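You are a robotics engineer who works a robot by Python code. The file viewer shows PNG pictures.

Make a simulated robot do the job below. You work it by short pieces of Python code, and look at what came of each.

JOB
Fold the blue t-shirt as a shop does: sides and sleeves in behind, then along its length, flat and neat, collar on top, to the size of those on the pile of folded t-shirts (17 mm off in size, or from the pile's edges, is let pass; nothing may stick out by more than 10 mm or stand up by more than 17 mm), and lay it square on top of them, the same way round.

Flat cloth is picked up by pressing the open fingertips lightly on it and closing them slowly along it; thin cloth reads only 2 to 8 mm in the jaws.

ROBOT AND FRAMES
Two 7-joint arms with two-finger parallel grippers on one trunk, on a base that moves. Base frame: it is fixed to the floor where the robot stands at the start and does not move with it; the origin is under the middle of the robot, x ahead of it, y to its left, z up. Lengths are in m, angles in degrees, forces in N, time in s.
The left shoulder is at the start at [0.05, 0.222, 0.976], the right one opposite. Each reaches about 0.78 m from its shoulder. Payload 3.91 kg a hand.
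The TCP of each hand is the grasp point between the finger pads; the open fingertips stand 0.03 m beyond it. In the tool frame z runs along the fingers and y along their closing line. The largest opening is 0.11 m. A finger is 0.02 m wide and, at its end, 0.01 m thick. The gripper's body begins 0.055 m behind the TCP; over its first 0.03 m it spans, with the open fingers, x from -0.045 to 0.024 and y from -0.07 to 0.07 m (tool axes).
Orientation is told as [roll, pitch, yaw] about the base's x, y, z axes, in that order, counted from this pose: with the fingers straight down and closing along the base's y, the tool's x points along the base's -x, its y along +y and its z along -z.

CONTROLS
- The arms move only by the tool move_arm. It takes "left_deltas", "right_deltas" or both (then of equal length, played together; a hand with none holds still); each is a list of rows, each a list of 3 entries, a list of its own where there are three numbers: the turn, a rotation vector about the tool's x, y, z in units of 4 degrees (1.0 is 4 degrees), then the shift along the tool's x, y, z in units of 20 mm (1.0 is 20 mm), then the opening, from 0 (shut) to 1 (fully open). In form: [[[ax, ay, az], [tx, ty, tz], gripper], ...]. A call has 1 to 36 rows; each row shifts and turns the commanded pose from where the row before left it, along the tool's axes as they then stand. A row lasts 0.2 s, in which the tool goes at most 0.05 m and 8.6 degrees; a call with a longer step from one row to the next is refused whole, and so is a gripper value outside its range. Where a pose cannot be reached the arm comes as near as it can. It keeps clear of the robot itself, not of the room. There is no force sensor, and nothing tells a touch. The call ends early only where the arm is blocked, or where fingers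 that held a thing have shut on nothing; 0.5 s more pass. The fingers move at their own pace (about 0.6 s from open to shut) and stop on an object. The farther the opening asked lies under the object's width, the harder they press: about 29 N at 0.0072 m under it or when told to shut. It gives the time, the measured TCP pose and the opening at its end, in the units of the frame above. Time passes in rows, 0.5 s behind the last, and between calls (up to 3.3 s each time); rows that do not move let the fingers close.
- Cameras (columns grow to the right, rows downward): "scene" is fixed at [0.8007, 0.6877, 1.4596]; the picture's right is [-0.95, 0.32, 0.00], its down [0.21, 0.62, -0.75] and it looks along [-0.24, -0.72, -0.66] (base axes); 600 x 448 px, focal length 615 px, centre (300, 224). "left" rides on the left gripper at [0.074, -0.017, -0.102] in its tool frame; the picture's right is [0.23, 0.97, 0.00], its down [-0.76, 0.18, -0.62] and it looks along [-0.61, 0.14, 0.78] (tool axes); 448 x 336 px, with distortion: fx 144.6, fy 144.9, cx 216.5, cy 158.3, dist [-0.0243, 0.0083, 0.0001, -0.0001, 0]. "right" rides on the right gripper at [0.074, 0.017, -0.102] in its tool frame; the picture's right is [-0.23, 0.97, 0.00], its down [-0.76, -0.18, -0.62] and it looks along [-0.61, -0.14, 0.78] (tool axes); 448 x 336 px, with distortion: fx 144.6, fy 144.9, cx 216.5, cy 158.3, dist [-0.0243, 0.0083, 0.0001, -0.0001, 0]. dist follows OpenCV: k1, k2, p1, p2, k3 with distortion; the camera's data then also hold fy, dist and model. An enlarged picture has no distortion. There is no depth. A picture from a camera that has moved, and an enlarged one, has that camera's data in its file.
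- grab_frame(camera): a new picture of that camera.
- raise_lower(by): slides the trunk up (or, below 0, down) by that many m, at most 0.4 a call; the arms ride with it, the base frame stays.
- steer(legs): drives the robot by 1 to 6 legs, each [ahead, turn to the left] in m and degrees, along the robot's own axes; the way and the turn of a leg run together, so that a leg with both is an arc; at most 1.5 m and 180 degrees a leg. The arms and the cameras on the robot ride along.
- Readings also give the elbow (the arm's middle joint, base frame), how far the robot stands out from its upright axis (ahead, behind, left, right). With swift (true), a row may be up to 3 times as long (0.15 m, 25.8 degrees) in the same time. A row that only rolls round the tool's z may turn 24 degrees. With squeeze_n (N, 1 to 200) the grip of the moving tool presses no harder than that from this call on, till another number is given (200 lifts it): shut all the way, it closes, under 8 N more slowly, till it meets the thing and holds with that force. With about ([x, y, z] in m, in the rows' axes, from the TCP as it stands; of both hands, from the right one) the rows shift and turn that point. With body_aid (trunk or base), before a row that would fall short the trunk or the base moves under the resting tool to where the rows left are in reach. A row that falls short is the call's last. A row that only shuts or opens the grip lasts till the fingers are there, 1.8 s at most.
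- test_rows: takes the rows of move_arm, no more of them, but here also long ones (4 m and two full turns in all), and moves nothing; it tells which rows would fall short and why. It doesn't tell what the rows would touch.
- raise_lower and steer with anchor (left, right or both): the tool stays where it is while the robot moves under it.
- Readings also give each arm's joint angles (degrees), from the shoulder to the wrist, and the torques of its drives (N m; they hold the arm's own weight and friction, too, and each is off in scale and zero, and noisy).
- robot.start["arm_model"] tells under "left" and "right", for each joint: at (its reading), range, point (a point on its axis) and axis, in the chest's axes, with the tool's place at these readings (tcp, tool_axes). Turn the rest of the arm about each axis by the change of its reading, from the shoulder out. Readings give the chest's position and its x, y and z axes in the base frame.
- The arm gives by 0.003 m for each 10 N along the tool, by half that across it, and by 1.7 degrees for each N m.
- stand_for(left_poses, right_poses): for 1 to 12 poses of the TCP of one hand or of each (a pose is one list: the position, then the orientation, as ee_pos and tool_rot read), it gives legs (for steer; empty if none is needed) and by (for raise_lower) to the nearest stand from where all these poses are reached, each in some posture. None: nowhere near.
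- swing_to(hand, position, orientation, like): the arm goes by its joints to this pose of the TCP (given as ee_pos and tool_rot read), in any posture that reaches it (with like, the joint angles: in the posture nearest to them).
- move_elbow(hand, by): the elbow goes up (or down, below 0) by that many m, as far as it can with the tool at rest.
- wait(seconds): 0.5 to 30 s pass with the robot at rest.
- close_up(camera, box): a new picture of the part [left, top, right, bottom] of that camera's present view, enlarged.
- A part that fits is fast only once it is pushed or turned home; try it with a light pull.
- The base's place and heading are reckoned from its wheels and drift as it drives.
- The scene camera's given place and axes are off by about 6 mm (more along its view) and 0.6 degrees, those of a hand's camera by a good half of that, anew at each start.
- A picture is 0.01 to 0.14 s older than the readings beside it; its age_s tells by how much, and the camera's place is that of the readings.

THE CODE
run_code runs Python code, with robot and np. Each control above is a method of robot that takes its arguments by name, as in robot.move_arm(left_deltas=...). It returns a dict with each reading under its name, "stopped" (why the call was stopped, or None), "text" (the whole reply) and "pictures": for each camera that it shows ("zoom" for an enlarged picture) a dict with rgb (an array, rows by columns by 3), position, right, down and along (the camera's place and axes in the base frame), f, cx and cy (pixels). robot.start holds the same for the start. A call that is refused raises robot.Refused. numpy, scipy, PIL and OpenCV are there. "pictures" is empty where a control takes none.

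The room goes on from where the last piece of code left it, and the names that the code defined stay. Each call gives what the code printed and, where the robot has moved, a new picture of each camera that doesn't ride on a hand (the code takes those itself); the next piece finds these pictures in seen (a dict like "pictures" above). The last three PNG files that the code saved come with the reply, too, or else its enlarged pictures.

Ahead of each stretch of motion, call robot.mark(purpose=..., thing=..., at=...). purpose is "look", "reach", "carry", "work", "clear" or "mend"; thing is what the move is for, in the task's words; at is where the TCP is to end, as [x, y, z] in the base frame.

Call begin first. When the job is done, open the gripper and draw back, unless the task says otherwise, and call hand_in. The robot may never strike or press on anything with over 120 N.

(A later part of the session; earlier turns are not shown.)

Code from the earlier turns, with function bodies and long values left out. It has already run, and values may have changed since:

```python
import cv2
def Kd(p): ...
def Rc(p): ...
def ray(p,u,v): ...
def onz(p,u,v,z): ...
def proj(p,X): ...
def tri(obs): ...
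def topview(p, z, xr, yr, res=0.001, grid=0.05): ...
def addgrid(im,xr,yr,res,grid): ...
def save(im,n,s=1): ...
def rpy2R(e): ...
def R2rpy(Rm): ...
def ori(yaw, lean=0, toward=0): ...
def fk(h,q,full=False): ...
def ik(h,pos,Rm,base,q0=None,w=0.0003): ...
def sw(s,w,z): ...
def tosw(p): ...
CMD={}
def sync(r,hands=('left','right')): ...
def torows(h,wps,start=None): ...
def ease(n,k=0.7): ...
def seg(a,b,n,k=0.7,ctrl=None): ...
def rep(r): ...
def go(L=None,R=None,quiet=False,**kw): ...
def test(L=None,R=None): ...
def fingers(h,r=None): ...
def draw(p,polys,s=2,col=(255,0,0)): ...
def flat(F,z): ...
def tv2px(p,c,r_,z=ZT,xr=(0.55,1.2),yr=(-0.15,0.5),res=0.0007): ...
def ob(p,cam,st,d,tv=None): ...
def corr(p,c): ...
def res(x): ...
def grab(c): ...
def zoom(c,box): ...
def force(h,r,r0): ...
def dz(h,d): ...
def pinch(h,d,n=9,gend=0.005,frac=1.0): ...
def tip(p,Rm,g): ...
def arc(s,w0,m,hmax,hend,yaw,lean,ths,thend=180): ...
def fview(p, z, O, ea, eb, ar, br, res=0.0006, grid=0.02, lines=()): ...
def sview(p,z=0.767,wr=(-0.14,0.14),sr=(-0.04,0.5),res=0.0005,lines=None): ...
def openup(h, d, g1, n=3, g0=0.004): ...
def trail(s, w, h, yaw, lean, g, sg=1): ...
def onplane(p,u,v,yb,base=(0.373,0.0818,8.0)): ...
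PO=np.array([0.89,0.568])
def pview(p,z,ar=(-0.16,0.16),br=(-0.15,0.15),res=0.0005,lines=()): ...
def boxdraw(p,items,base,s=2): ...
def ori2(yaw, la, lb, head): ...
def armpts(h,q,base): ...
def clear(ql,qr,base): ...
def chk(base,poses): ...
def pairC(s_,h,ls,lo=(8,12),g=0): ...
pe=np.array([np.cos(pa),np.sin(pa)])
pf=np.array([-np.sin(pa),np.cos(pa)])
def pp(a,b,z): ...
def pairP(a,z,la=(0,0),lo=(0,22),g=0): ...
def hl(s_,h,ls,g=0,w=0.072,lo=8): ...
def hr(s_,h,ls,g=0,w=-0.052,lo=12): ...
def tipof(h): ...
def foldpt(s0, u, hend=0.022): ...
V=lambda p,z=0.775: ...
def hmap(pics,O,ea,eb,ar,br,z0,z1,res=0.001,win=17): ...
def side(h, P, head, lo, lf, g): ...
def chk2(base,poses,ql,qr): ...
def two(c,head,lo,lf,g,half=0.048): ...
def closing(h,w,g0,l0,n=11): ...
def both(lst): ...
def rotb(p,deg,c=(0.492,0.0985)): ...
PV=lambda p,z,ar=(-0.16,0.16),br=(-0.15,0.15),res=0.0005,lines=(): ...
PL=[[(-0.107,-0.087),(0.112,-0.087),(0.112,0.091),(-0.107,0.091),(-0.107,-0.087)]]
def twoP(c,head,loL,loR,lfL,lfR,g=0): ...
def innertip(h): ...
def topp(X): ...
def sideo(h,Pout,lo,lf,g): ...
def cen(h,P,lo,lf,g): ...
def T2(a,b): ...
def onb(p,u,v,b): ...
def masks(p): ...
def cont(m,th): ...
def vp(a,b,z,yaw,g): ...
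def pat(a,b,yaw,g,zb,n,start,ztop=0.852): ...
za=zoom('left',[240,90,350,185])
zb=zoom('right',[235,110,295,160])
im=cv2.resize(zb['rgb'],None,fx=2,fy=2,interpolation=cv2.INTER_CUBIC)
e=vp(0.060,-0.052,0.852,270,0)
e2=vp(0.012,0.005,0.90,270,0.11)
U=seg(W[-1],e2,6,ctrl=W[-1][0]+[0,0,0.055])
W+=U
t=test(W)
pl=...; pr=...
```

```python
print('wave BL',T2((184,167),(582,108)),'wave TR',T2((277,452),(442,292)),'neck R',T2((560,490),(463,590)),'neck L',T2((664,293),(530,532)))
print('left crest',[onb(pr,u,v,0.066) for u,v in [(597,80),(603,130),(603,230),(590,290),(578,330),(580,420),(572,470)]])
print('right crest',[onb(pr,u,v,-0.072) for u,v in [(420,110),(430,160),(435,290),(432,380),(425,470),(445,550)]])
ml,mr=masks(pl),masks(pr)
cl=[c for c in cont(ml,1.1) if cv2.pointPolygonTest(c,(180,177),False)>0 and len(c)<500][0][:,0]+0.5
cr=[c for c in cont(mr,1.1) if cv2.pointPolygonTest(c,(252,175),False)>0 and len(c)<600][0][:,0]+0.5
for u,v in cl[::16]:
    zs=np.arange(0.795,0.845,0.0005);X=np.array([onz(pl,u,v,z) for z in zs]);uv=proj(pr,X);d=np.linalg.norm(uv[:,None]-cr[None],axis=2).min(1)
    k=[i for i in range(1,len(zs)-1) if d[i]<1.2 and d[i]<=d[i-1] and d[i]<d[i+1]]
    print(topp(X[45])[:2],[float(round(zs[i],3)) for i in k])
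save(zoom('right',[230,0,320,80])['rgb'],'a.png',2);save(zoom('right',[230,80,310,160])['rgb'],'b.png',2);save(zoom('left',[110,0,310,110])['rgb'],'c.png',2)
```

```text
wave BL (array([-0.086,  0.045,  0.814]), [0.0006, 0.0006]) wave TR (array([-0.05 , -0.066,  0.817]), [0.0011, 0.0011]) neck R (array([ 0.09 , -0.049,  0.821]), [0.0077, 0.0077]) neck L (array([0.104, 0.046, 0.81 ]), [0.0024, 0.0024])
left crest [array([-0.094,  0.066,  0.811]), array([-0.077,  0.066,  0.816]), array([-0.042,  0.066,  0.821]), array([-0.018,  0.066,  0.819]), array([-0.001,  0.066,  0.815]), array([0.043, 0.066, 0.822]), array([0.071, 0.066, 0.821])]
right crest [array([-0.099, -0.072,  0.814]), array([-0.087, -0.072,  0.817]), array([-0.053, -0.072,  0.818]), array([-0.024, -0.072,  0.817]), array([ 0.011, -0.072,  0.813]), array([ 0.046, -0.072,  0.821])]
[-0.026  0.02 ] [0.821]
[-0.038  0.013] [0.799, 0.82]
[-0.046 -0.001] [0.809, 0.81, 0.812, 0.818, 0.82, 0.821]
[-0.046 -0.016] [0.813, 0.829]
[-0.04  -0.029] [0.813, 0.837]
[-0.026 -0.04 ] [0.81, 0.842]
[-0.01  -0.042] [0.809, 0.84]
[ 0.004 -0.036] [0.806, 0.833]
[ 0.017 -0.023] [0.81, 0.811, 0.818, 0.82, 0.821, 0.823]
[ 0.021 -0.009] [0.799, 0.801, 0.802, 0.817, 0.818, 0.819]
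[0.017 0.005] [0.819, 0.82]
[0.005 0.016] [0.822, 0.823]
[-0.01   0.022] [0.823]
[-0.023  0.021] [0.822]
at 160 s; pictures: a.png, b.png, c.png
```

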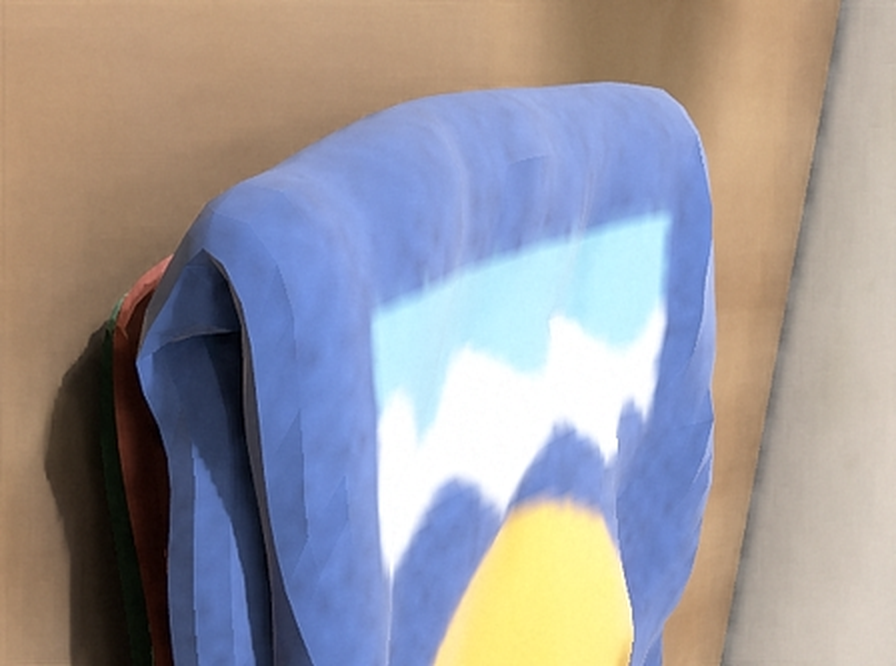

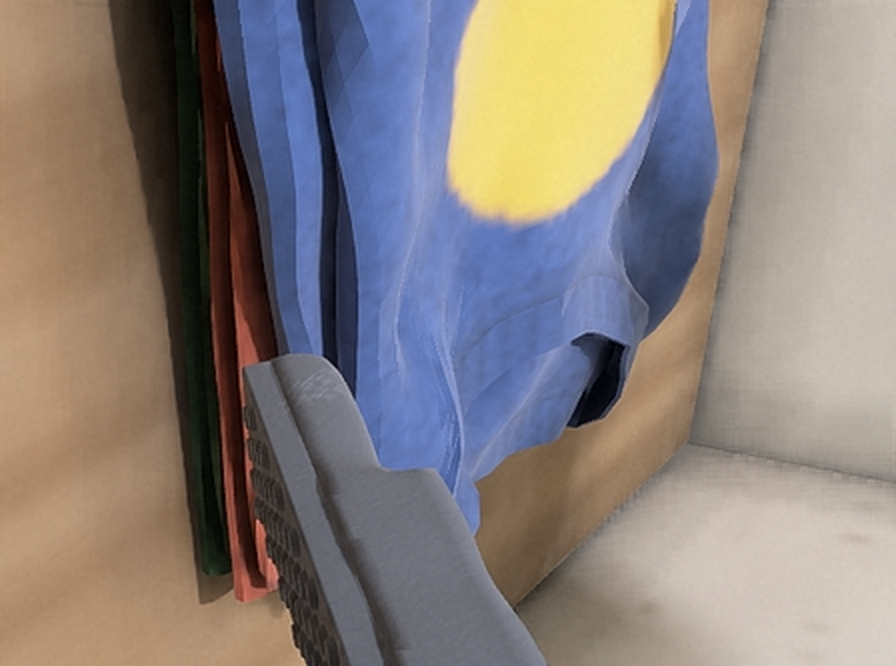

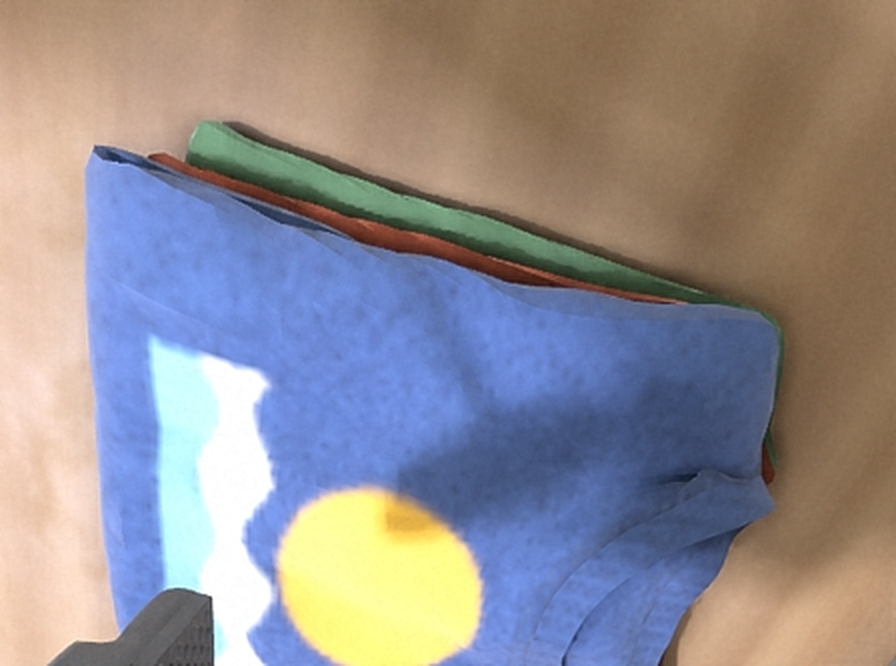

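```python
def tiles(cam,z=0.815,n=2):
    p=grab(cam);out=[]
    ae=np.linspace(-0.115,0.12,n+1);be=np.linspace(-0.1,0.1,n+1)
    for i in range(n):
        for j in range(n):
            uv=proj(p,[pp(a,b,z) for a in (ae[i]-0.012,ae[i+1]+0.012) for b in (be[j]-0.012,be[j+1]+0.012)])
            box=[int(max(0,uv[:,0].min())),int(max(0,uv[:,1].min())),int(min(448,uv[:,0].max()+1)),int(min(336,uv[:,1].max()+1))]
            if box[2]-box[0]>20 and box[3]-box[1]>20: out.append(zoom(cam,box))
    return out
def ortho(T,P,shape):
    acc=np.zeros(shape,np.float32);wt=np.zeros(shape,np.float32)
    for p in T:
        if 'g' not in p:
            g=np.log(8+cv2.GaussianBlur(p['rgb'].astype(np.float32),(0,0),1.0)).mean(2);p['g']=g
        uv=(proj(p,P)-0.5).astype(np.float32);u,v=uv[:,0].reshape(shape),uv[:,1].reshape(shape);h,w=p['g'].shape
        m=np.clip(np.minimum(np.minimum(u,w-1-u),np.minimum(v,h-1-v))/25,0,1)
        acc+=m*cv2.remap(p['g'],u,v,cv2.INTER_LINEAR);wt+=m
    im=acc/np.maximum(wt,1e-3);im=im-cv2.GaussianBlur(im,(0,0),4);return im/np.sqrt(cv2.GaussianBlur(im*im,(0,0),4)+2e-6)*(wt>0.2)
def hmap2(Ta,Tb,res=0.0007):
    A,B=np.meshgrid(np.arange(0.119,-0.112,-res),np.arange(0.098,-0.098,-res),indexing='ij');zs=np.arange(0.79,0.845,0.001);sc=[]
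    for z in zs:
        P=np.c_[PO[None]+A.reshape(-1,1)*pe+B.reshape(-1,1)*pf,np.full(A.size,z)]
        sc.append(cv2.GaussianBlur(ortho(Ta,P,A.shape)*ortho(Tb,P,A.shape),(0,0),7))
    sc=np.array(sc);H,Q=zs[sc.argmax(0)],sc.max(0)
    im=cv2.applyColorMap(np.clip((H-0.795)/0.04*255,0,255).astype(np.uint8),cv2.COLORMAP_JET)[:,:,::-1].copy();im[Q<0.25]=0
    print('   b:',' '.join(f'{b:4.0f}' for b in range(75,-85,-15)))
    for a in range(100,-105,-15):
        i=int((0.119-a/1000)/res);print(f'{a:5d}',' '.join((f'{H[i,j]*1000:4.0f}' if Q[i,j]>0.25 else '   .') for j in [int((0.098-b/1000)/res) for b in range(75,-85,-15)]))
    return H,Q,im
Ta=tiles('left')
robot.mark(purpose="work",thing="folded blue t-shirt, pressed flat",at=pp(0.058,0.05,0.815).tolist())
e=vp(0.058,0.05,0.868,270,0.03)
r=go(seg(CMD['left'],e,5),quiet=True)
Tb=tiles('left');H,Q,im=hmap2(Ta,Tb);save(im,'a.png',2);save(grab('left')['rgb'],'l.png',2)
```

```text
b:   75   60   45   30   15    0  -15  -30  -45  -60  -75
  100  801  800  841    .    .    .  804  797  833  812  806
   85  806  810  814    .  827  803  803  803  805  816    .
   70  816  811  817  818  792  807  808  804  806  815    .
   55  815    .  810  811  817  817  814  807  806  815  792
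   40  814  809  808    .    .  826    .    .    .    .    .
   25  810  808  807    .    .    .    .    .    .  823    .
   10  803  807  810  818  820    .    .    .    .    .    .
   -5  805  812  813  819  821  791  814    .  807    .  844
  -20  796  815  812  815  817    .  811  806  808  807    .
  -35  807  817  811  810  817  816  809  812  809  808    .
  -50  802  818  813  812  815  813  811  811  810  808  803
  -65  811  815  813  809  844  810  810  810  794  821  816
  -80  808  813  812  808  804  806  807    .  800  792    .
  -95    .  808  808  805  804  806  806  805  808    .    .
at 161 s; pictures: scene, a.png, l.png
```

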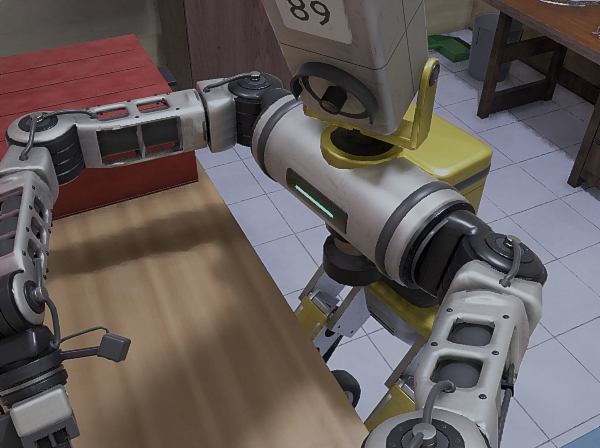

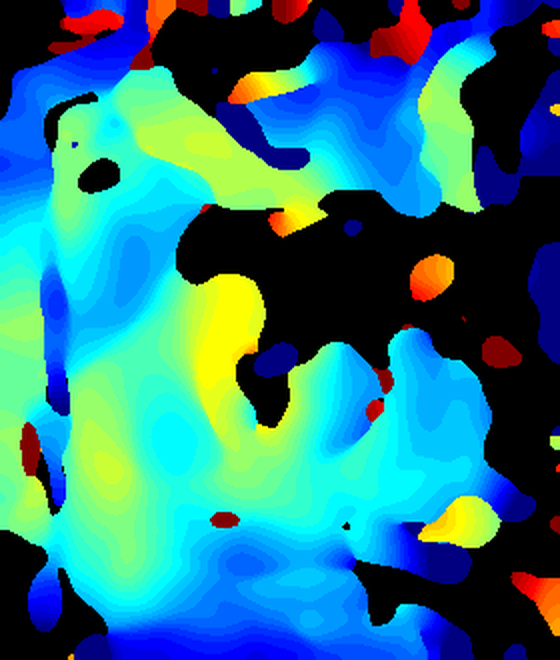

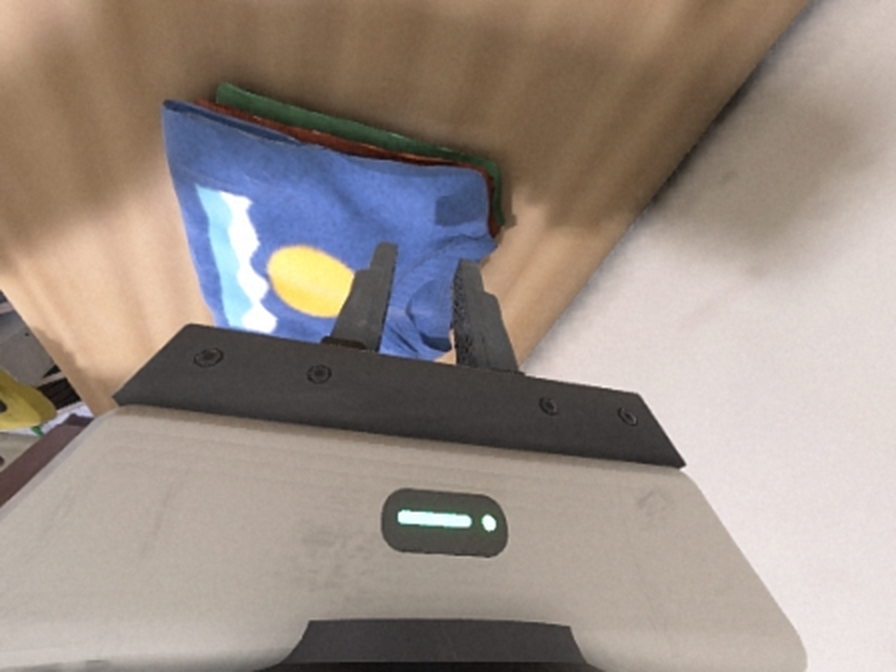

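```python
W=pat(0.031,0.025,281,0.054,0.786,3,CMD['left'],ztop=0.845);W+=pat(-0.045,0.063,270,0.022,0.784,5,W[-1],ztop=0.842)
t=test(W)
if 'every row is in reach' in t['text']:
    r=go(W,quiet=True)
    robot.mark(purpose="clear",thing="folded blue t-shirt",at=pp(-0.04,0.03,0.93).tolist())
    r=go(seg(CMD['left'],vp(-0.04,0.03,0.90,270,0.11),5,ctrl=CMD['left'][0]+[0,0,0.045]))
    Ta=tiles('left');pl=zoom('left',[110,0,370,200]);pr=zoom('right',[200,0,340,160])
    save(pl['rgb'],'l.png',2);save(pr['rgb'],'r.png',2);save(np.hstack([PV(pl,0.81,lines=PL),PV(pl,0.785,lines=PL)]),'a.png');print(topp(pl['position']))
```

```text
every row is in reach
left [0.8436, 0.5887, 0.9296] [0.2, -0.2, -76.6] gap 0.1099 err mm [-0.6  0.7 -0.4] 
    q [123.1, 52.1, -114.0, 78.1, -71.3, 96.7, 107.7] tq [17.22, -3.76, 6.86, -0.93, 0.24, 0.0, 0.08] elb [0.557, 0.591, 1.079]
right [0.9207, 0.3476, 0.8563] [45.1, 0.0, 13.1] gap 0.0602 err mm [-0.7 -0.5  0.1] 
    q [91.3, 17.3, -89.4, 83.9, -72.1, 48.6, -114.1] tq [17.18, -0.15, 6.83, 0.07, 0.15, -0.53, -0.01] elb [0.908, -0.069, 0.985]
t 168.9 base [0.4948, 0.0995, 18.6] chest [0.492, 0.0986, 0.978]
[-0.054  0.102  1.03 ]
at 169 s; pictures: scene, l.png, r.png, a.png
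```

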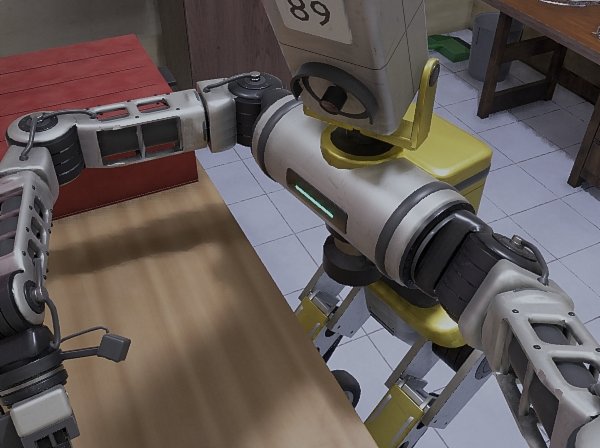

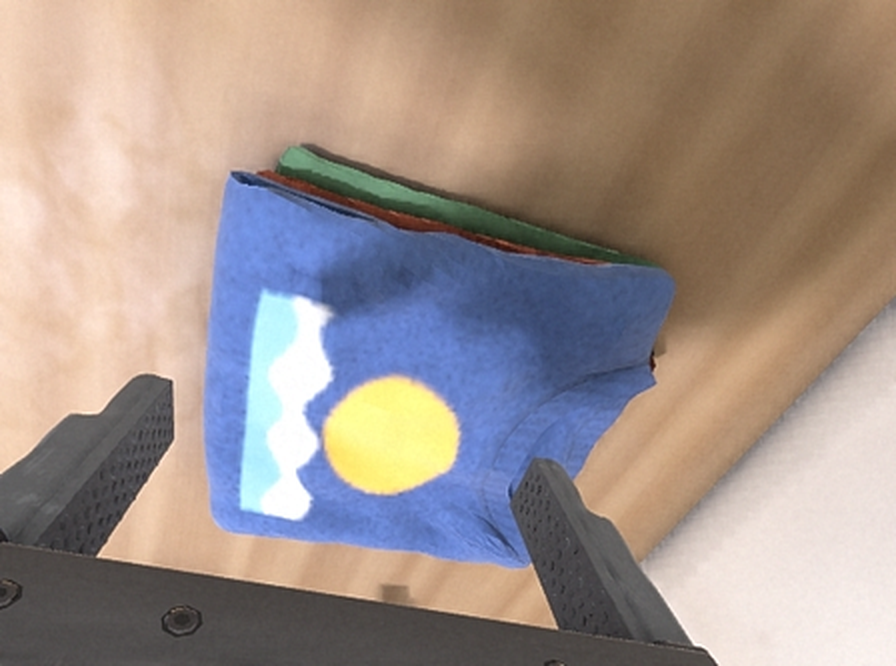

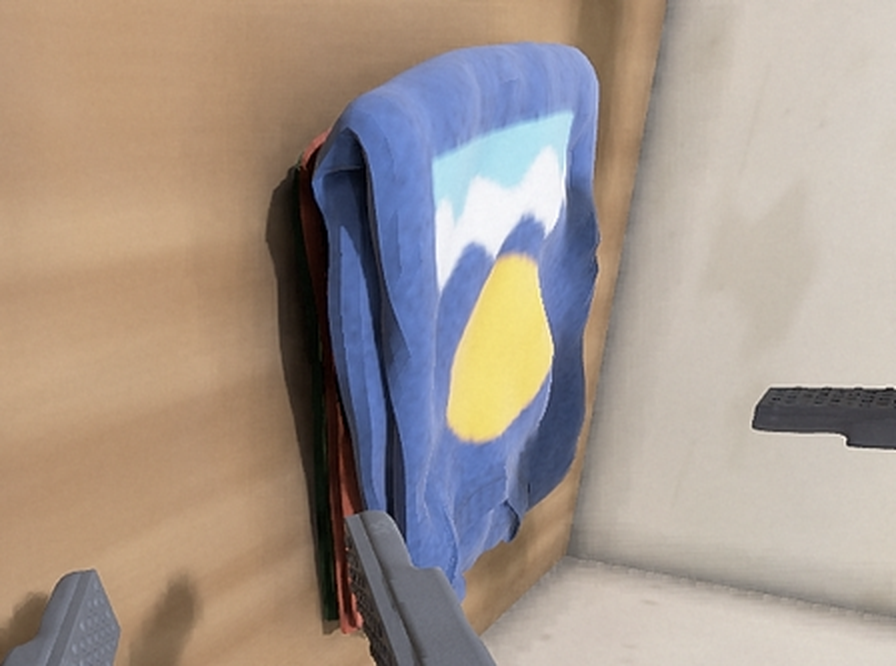

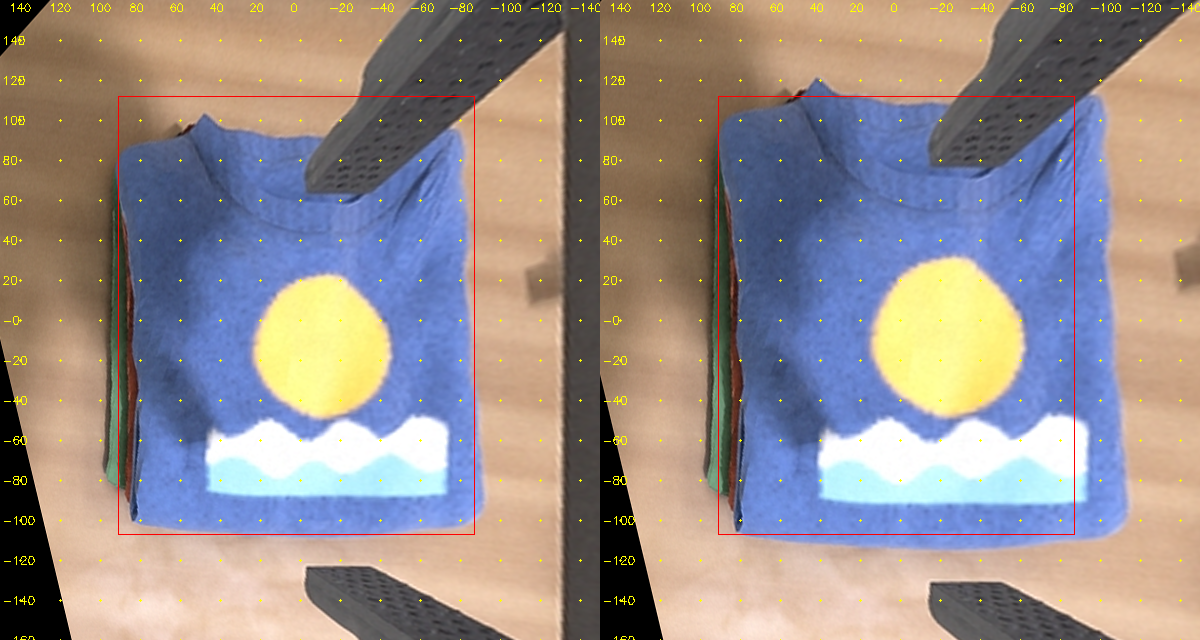

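```python
robot.mark(purpose="clear",thing="folded blue t-shirt",at=pp(-0.13,0.015,0.945).tolist())
r=go(seg(CMD['left'],vp(-0.125,0.02,0.915,270,0.11),5),quiet=True)
Tb=tiles('left');H,Q,im=hmap2(Ta,Tb);save(im,'a.png',2)
pl=zoom('left',[150,10,400,200]);save(pl['rgb'],'l.png',2)
print('left crest',[onb(pr,u,v,0.076) for u,v in [(597,90),(597,150),(599,240),(598,275),(585,340),(584,410),(572,470)]])
print('right crest',[onb(pr,u,v,-0.072) for u,v in [(420,110),(432,160),(437,290),(432,380),(425,470),(445,550)]])
```

```text
b:   75   60   45   30   15    0  -15  -30  -45  -60  -75
  100    .    .  794  799  798  799  799    .    .    .    .
   85  844  843  804  804  801  803    .    .    .    .    .
   70  817  815  809  804  804  805  802    .  816  818    .
   55  818  815  809  807  808  813    .  810  809    .  834
   40  819  813  808  809  811  814  816  810  806  810  807
   25  814  810  810  815  815  814  813  808    .    .    .
   10  813  810  811  817  819  815  816    .  829  825    .
   -5  791  812  810  816  817  811    .    .    .  798  814
  -20  818  814  808  812  799  815  805  790  808  810  814
  -35  815    .  810  809  813  815  809  812  810  809  816
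  -50  792  816  812  814  815  813  811  812  811  811  815
  -65  808  810  810  812    .  814  809  812  810  824  815
  -80  810  810  809  812  813  811  808  807  813  814  814
  -95  790  808  808  810  811  810  809  809  812  813  813
left crest [array([-0.091,  0.076,  0.808]), array([-0.07 ,  0.076,  0.811]), array([-0.037,  0.076,  0.816]), array([-0.022,  0.076,  0.818]), array([0.006, 0.076, 0.816]), array([0.041, 0.076, 0.82 ]), array([0.076, 0.076, 0.818])]
right crest [array([-0.099, -0.072,  0.814]), array([-0.087, -0.072,  0.818]), array([-0.053, -0.072,  0.819]), array([-0.024, -0.072,  0.817]), array([ 0.011, -0.072,  0.813]), array([ 0.046, -0.072,  0.822])]
at 170 s; pictures: scene, a.png, l.png
```

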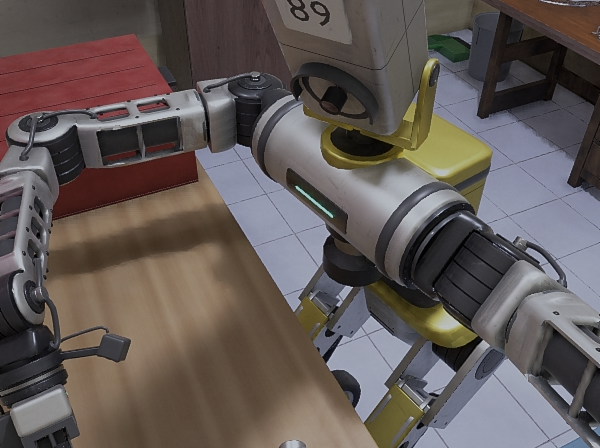

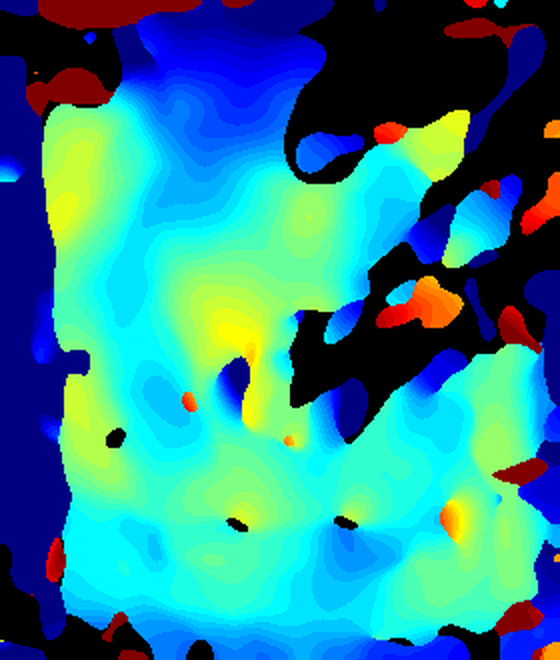

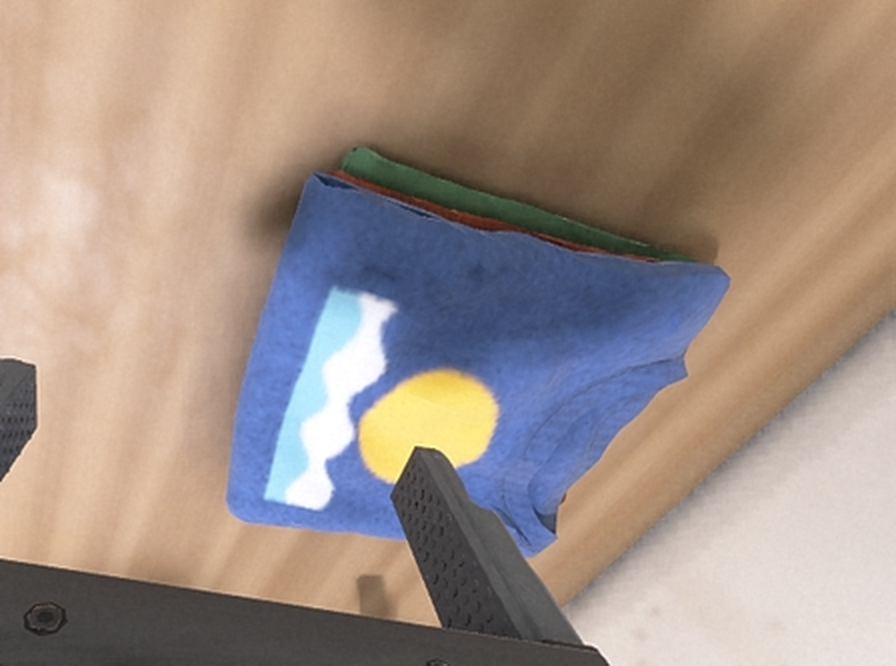

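```python
eL=vp(-0.19,0.0,0.975,270,0.11);eR=cen('right',pp(-0.12,-0.29,0.93),25,0,0.11)
robot.mark(purpose="clear",thing="folded blue t-shirt",at=eL[0].tolist())
Lw=seg(CMD['left'],eL,7);Rw=seg(CMD['right'],eR,7)
t=test(Lw,Rw)
if 'every row is in reach' in t['text']:
    r=go(Lw,Rw)
pl=zoom('left',[190,30,400,190]);pr=zoom('right',[200,20,380,180])
save(pl['rgb'],'l.png',2);save(pr['rgb'],'r.png',2);save(np.hstack([PV(pl,0.81,lines=PL),PV(pl,0.765,lines=PL)]),'a.png')
```

```text
every row is in reach
left [0.705, 0.5251, 1.005] [0.2, -0.1, -76.6] gap 0.1099 err mm [-0.1  0.8  0. ] 
    q [142.4, 69.4, -108.6, 107.7, -62.7, 113.3, 125.8] tq [9.84, -5.51, 5.9, -1.52, 0.29, -0.05, 0.04] elb [0.457, 0.608, 1.072]
right [0.8422, 0.245, 0.9577] [24.9, -0.2, 13.1] gap 0.1099 err mm [-0.6 -0.8  0.5] 
    q [113.6, 25.3, -87.9, 103.9, -64.6, 71.5, -94.3] tq [13.27, -0.14, 6.14, -1.73, 0.06, -0.33, -0.07] elb [0.886, -0.118, 1.09]
t 172.1 base [0.4948, 0.0995, 18.6] chest [0.4921, 0.0985, 0.9784]
at 172 s; pictures: scene, l.png, r.png, a.png
```

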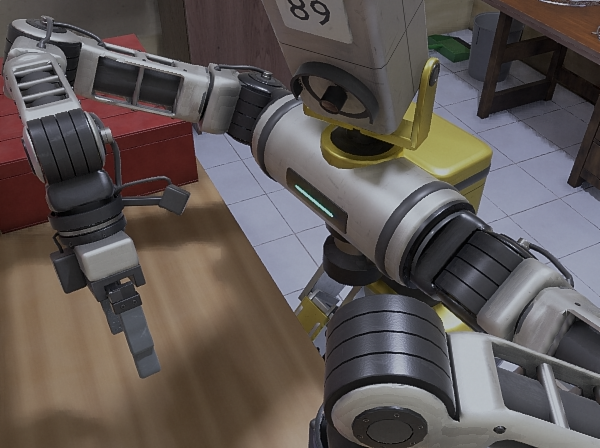

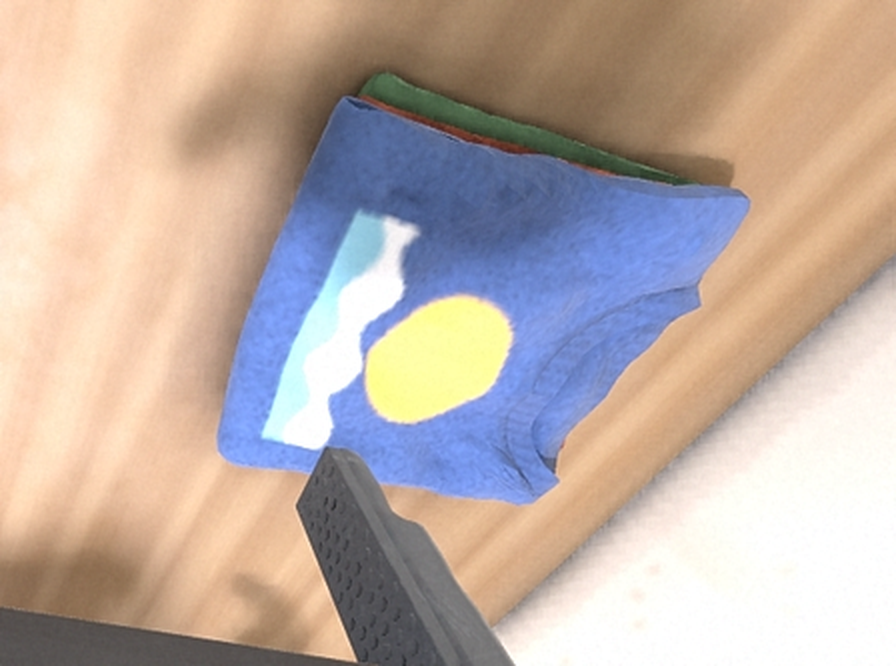

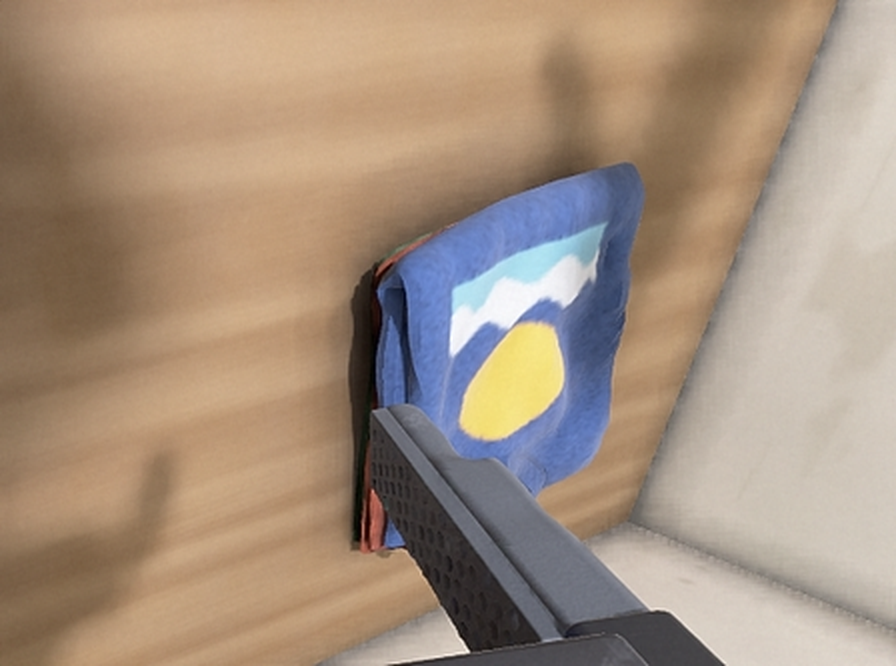

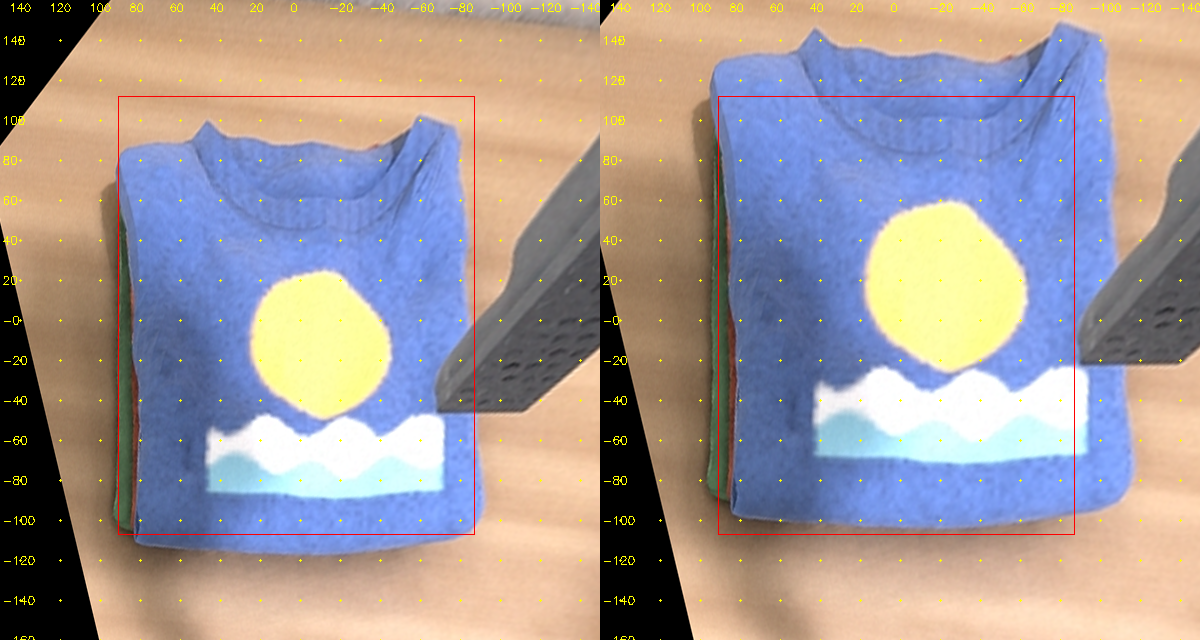

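Request:
hand_in()

```text
Handed in.
```

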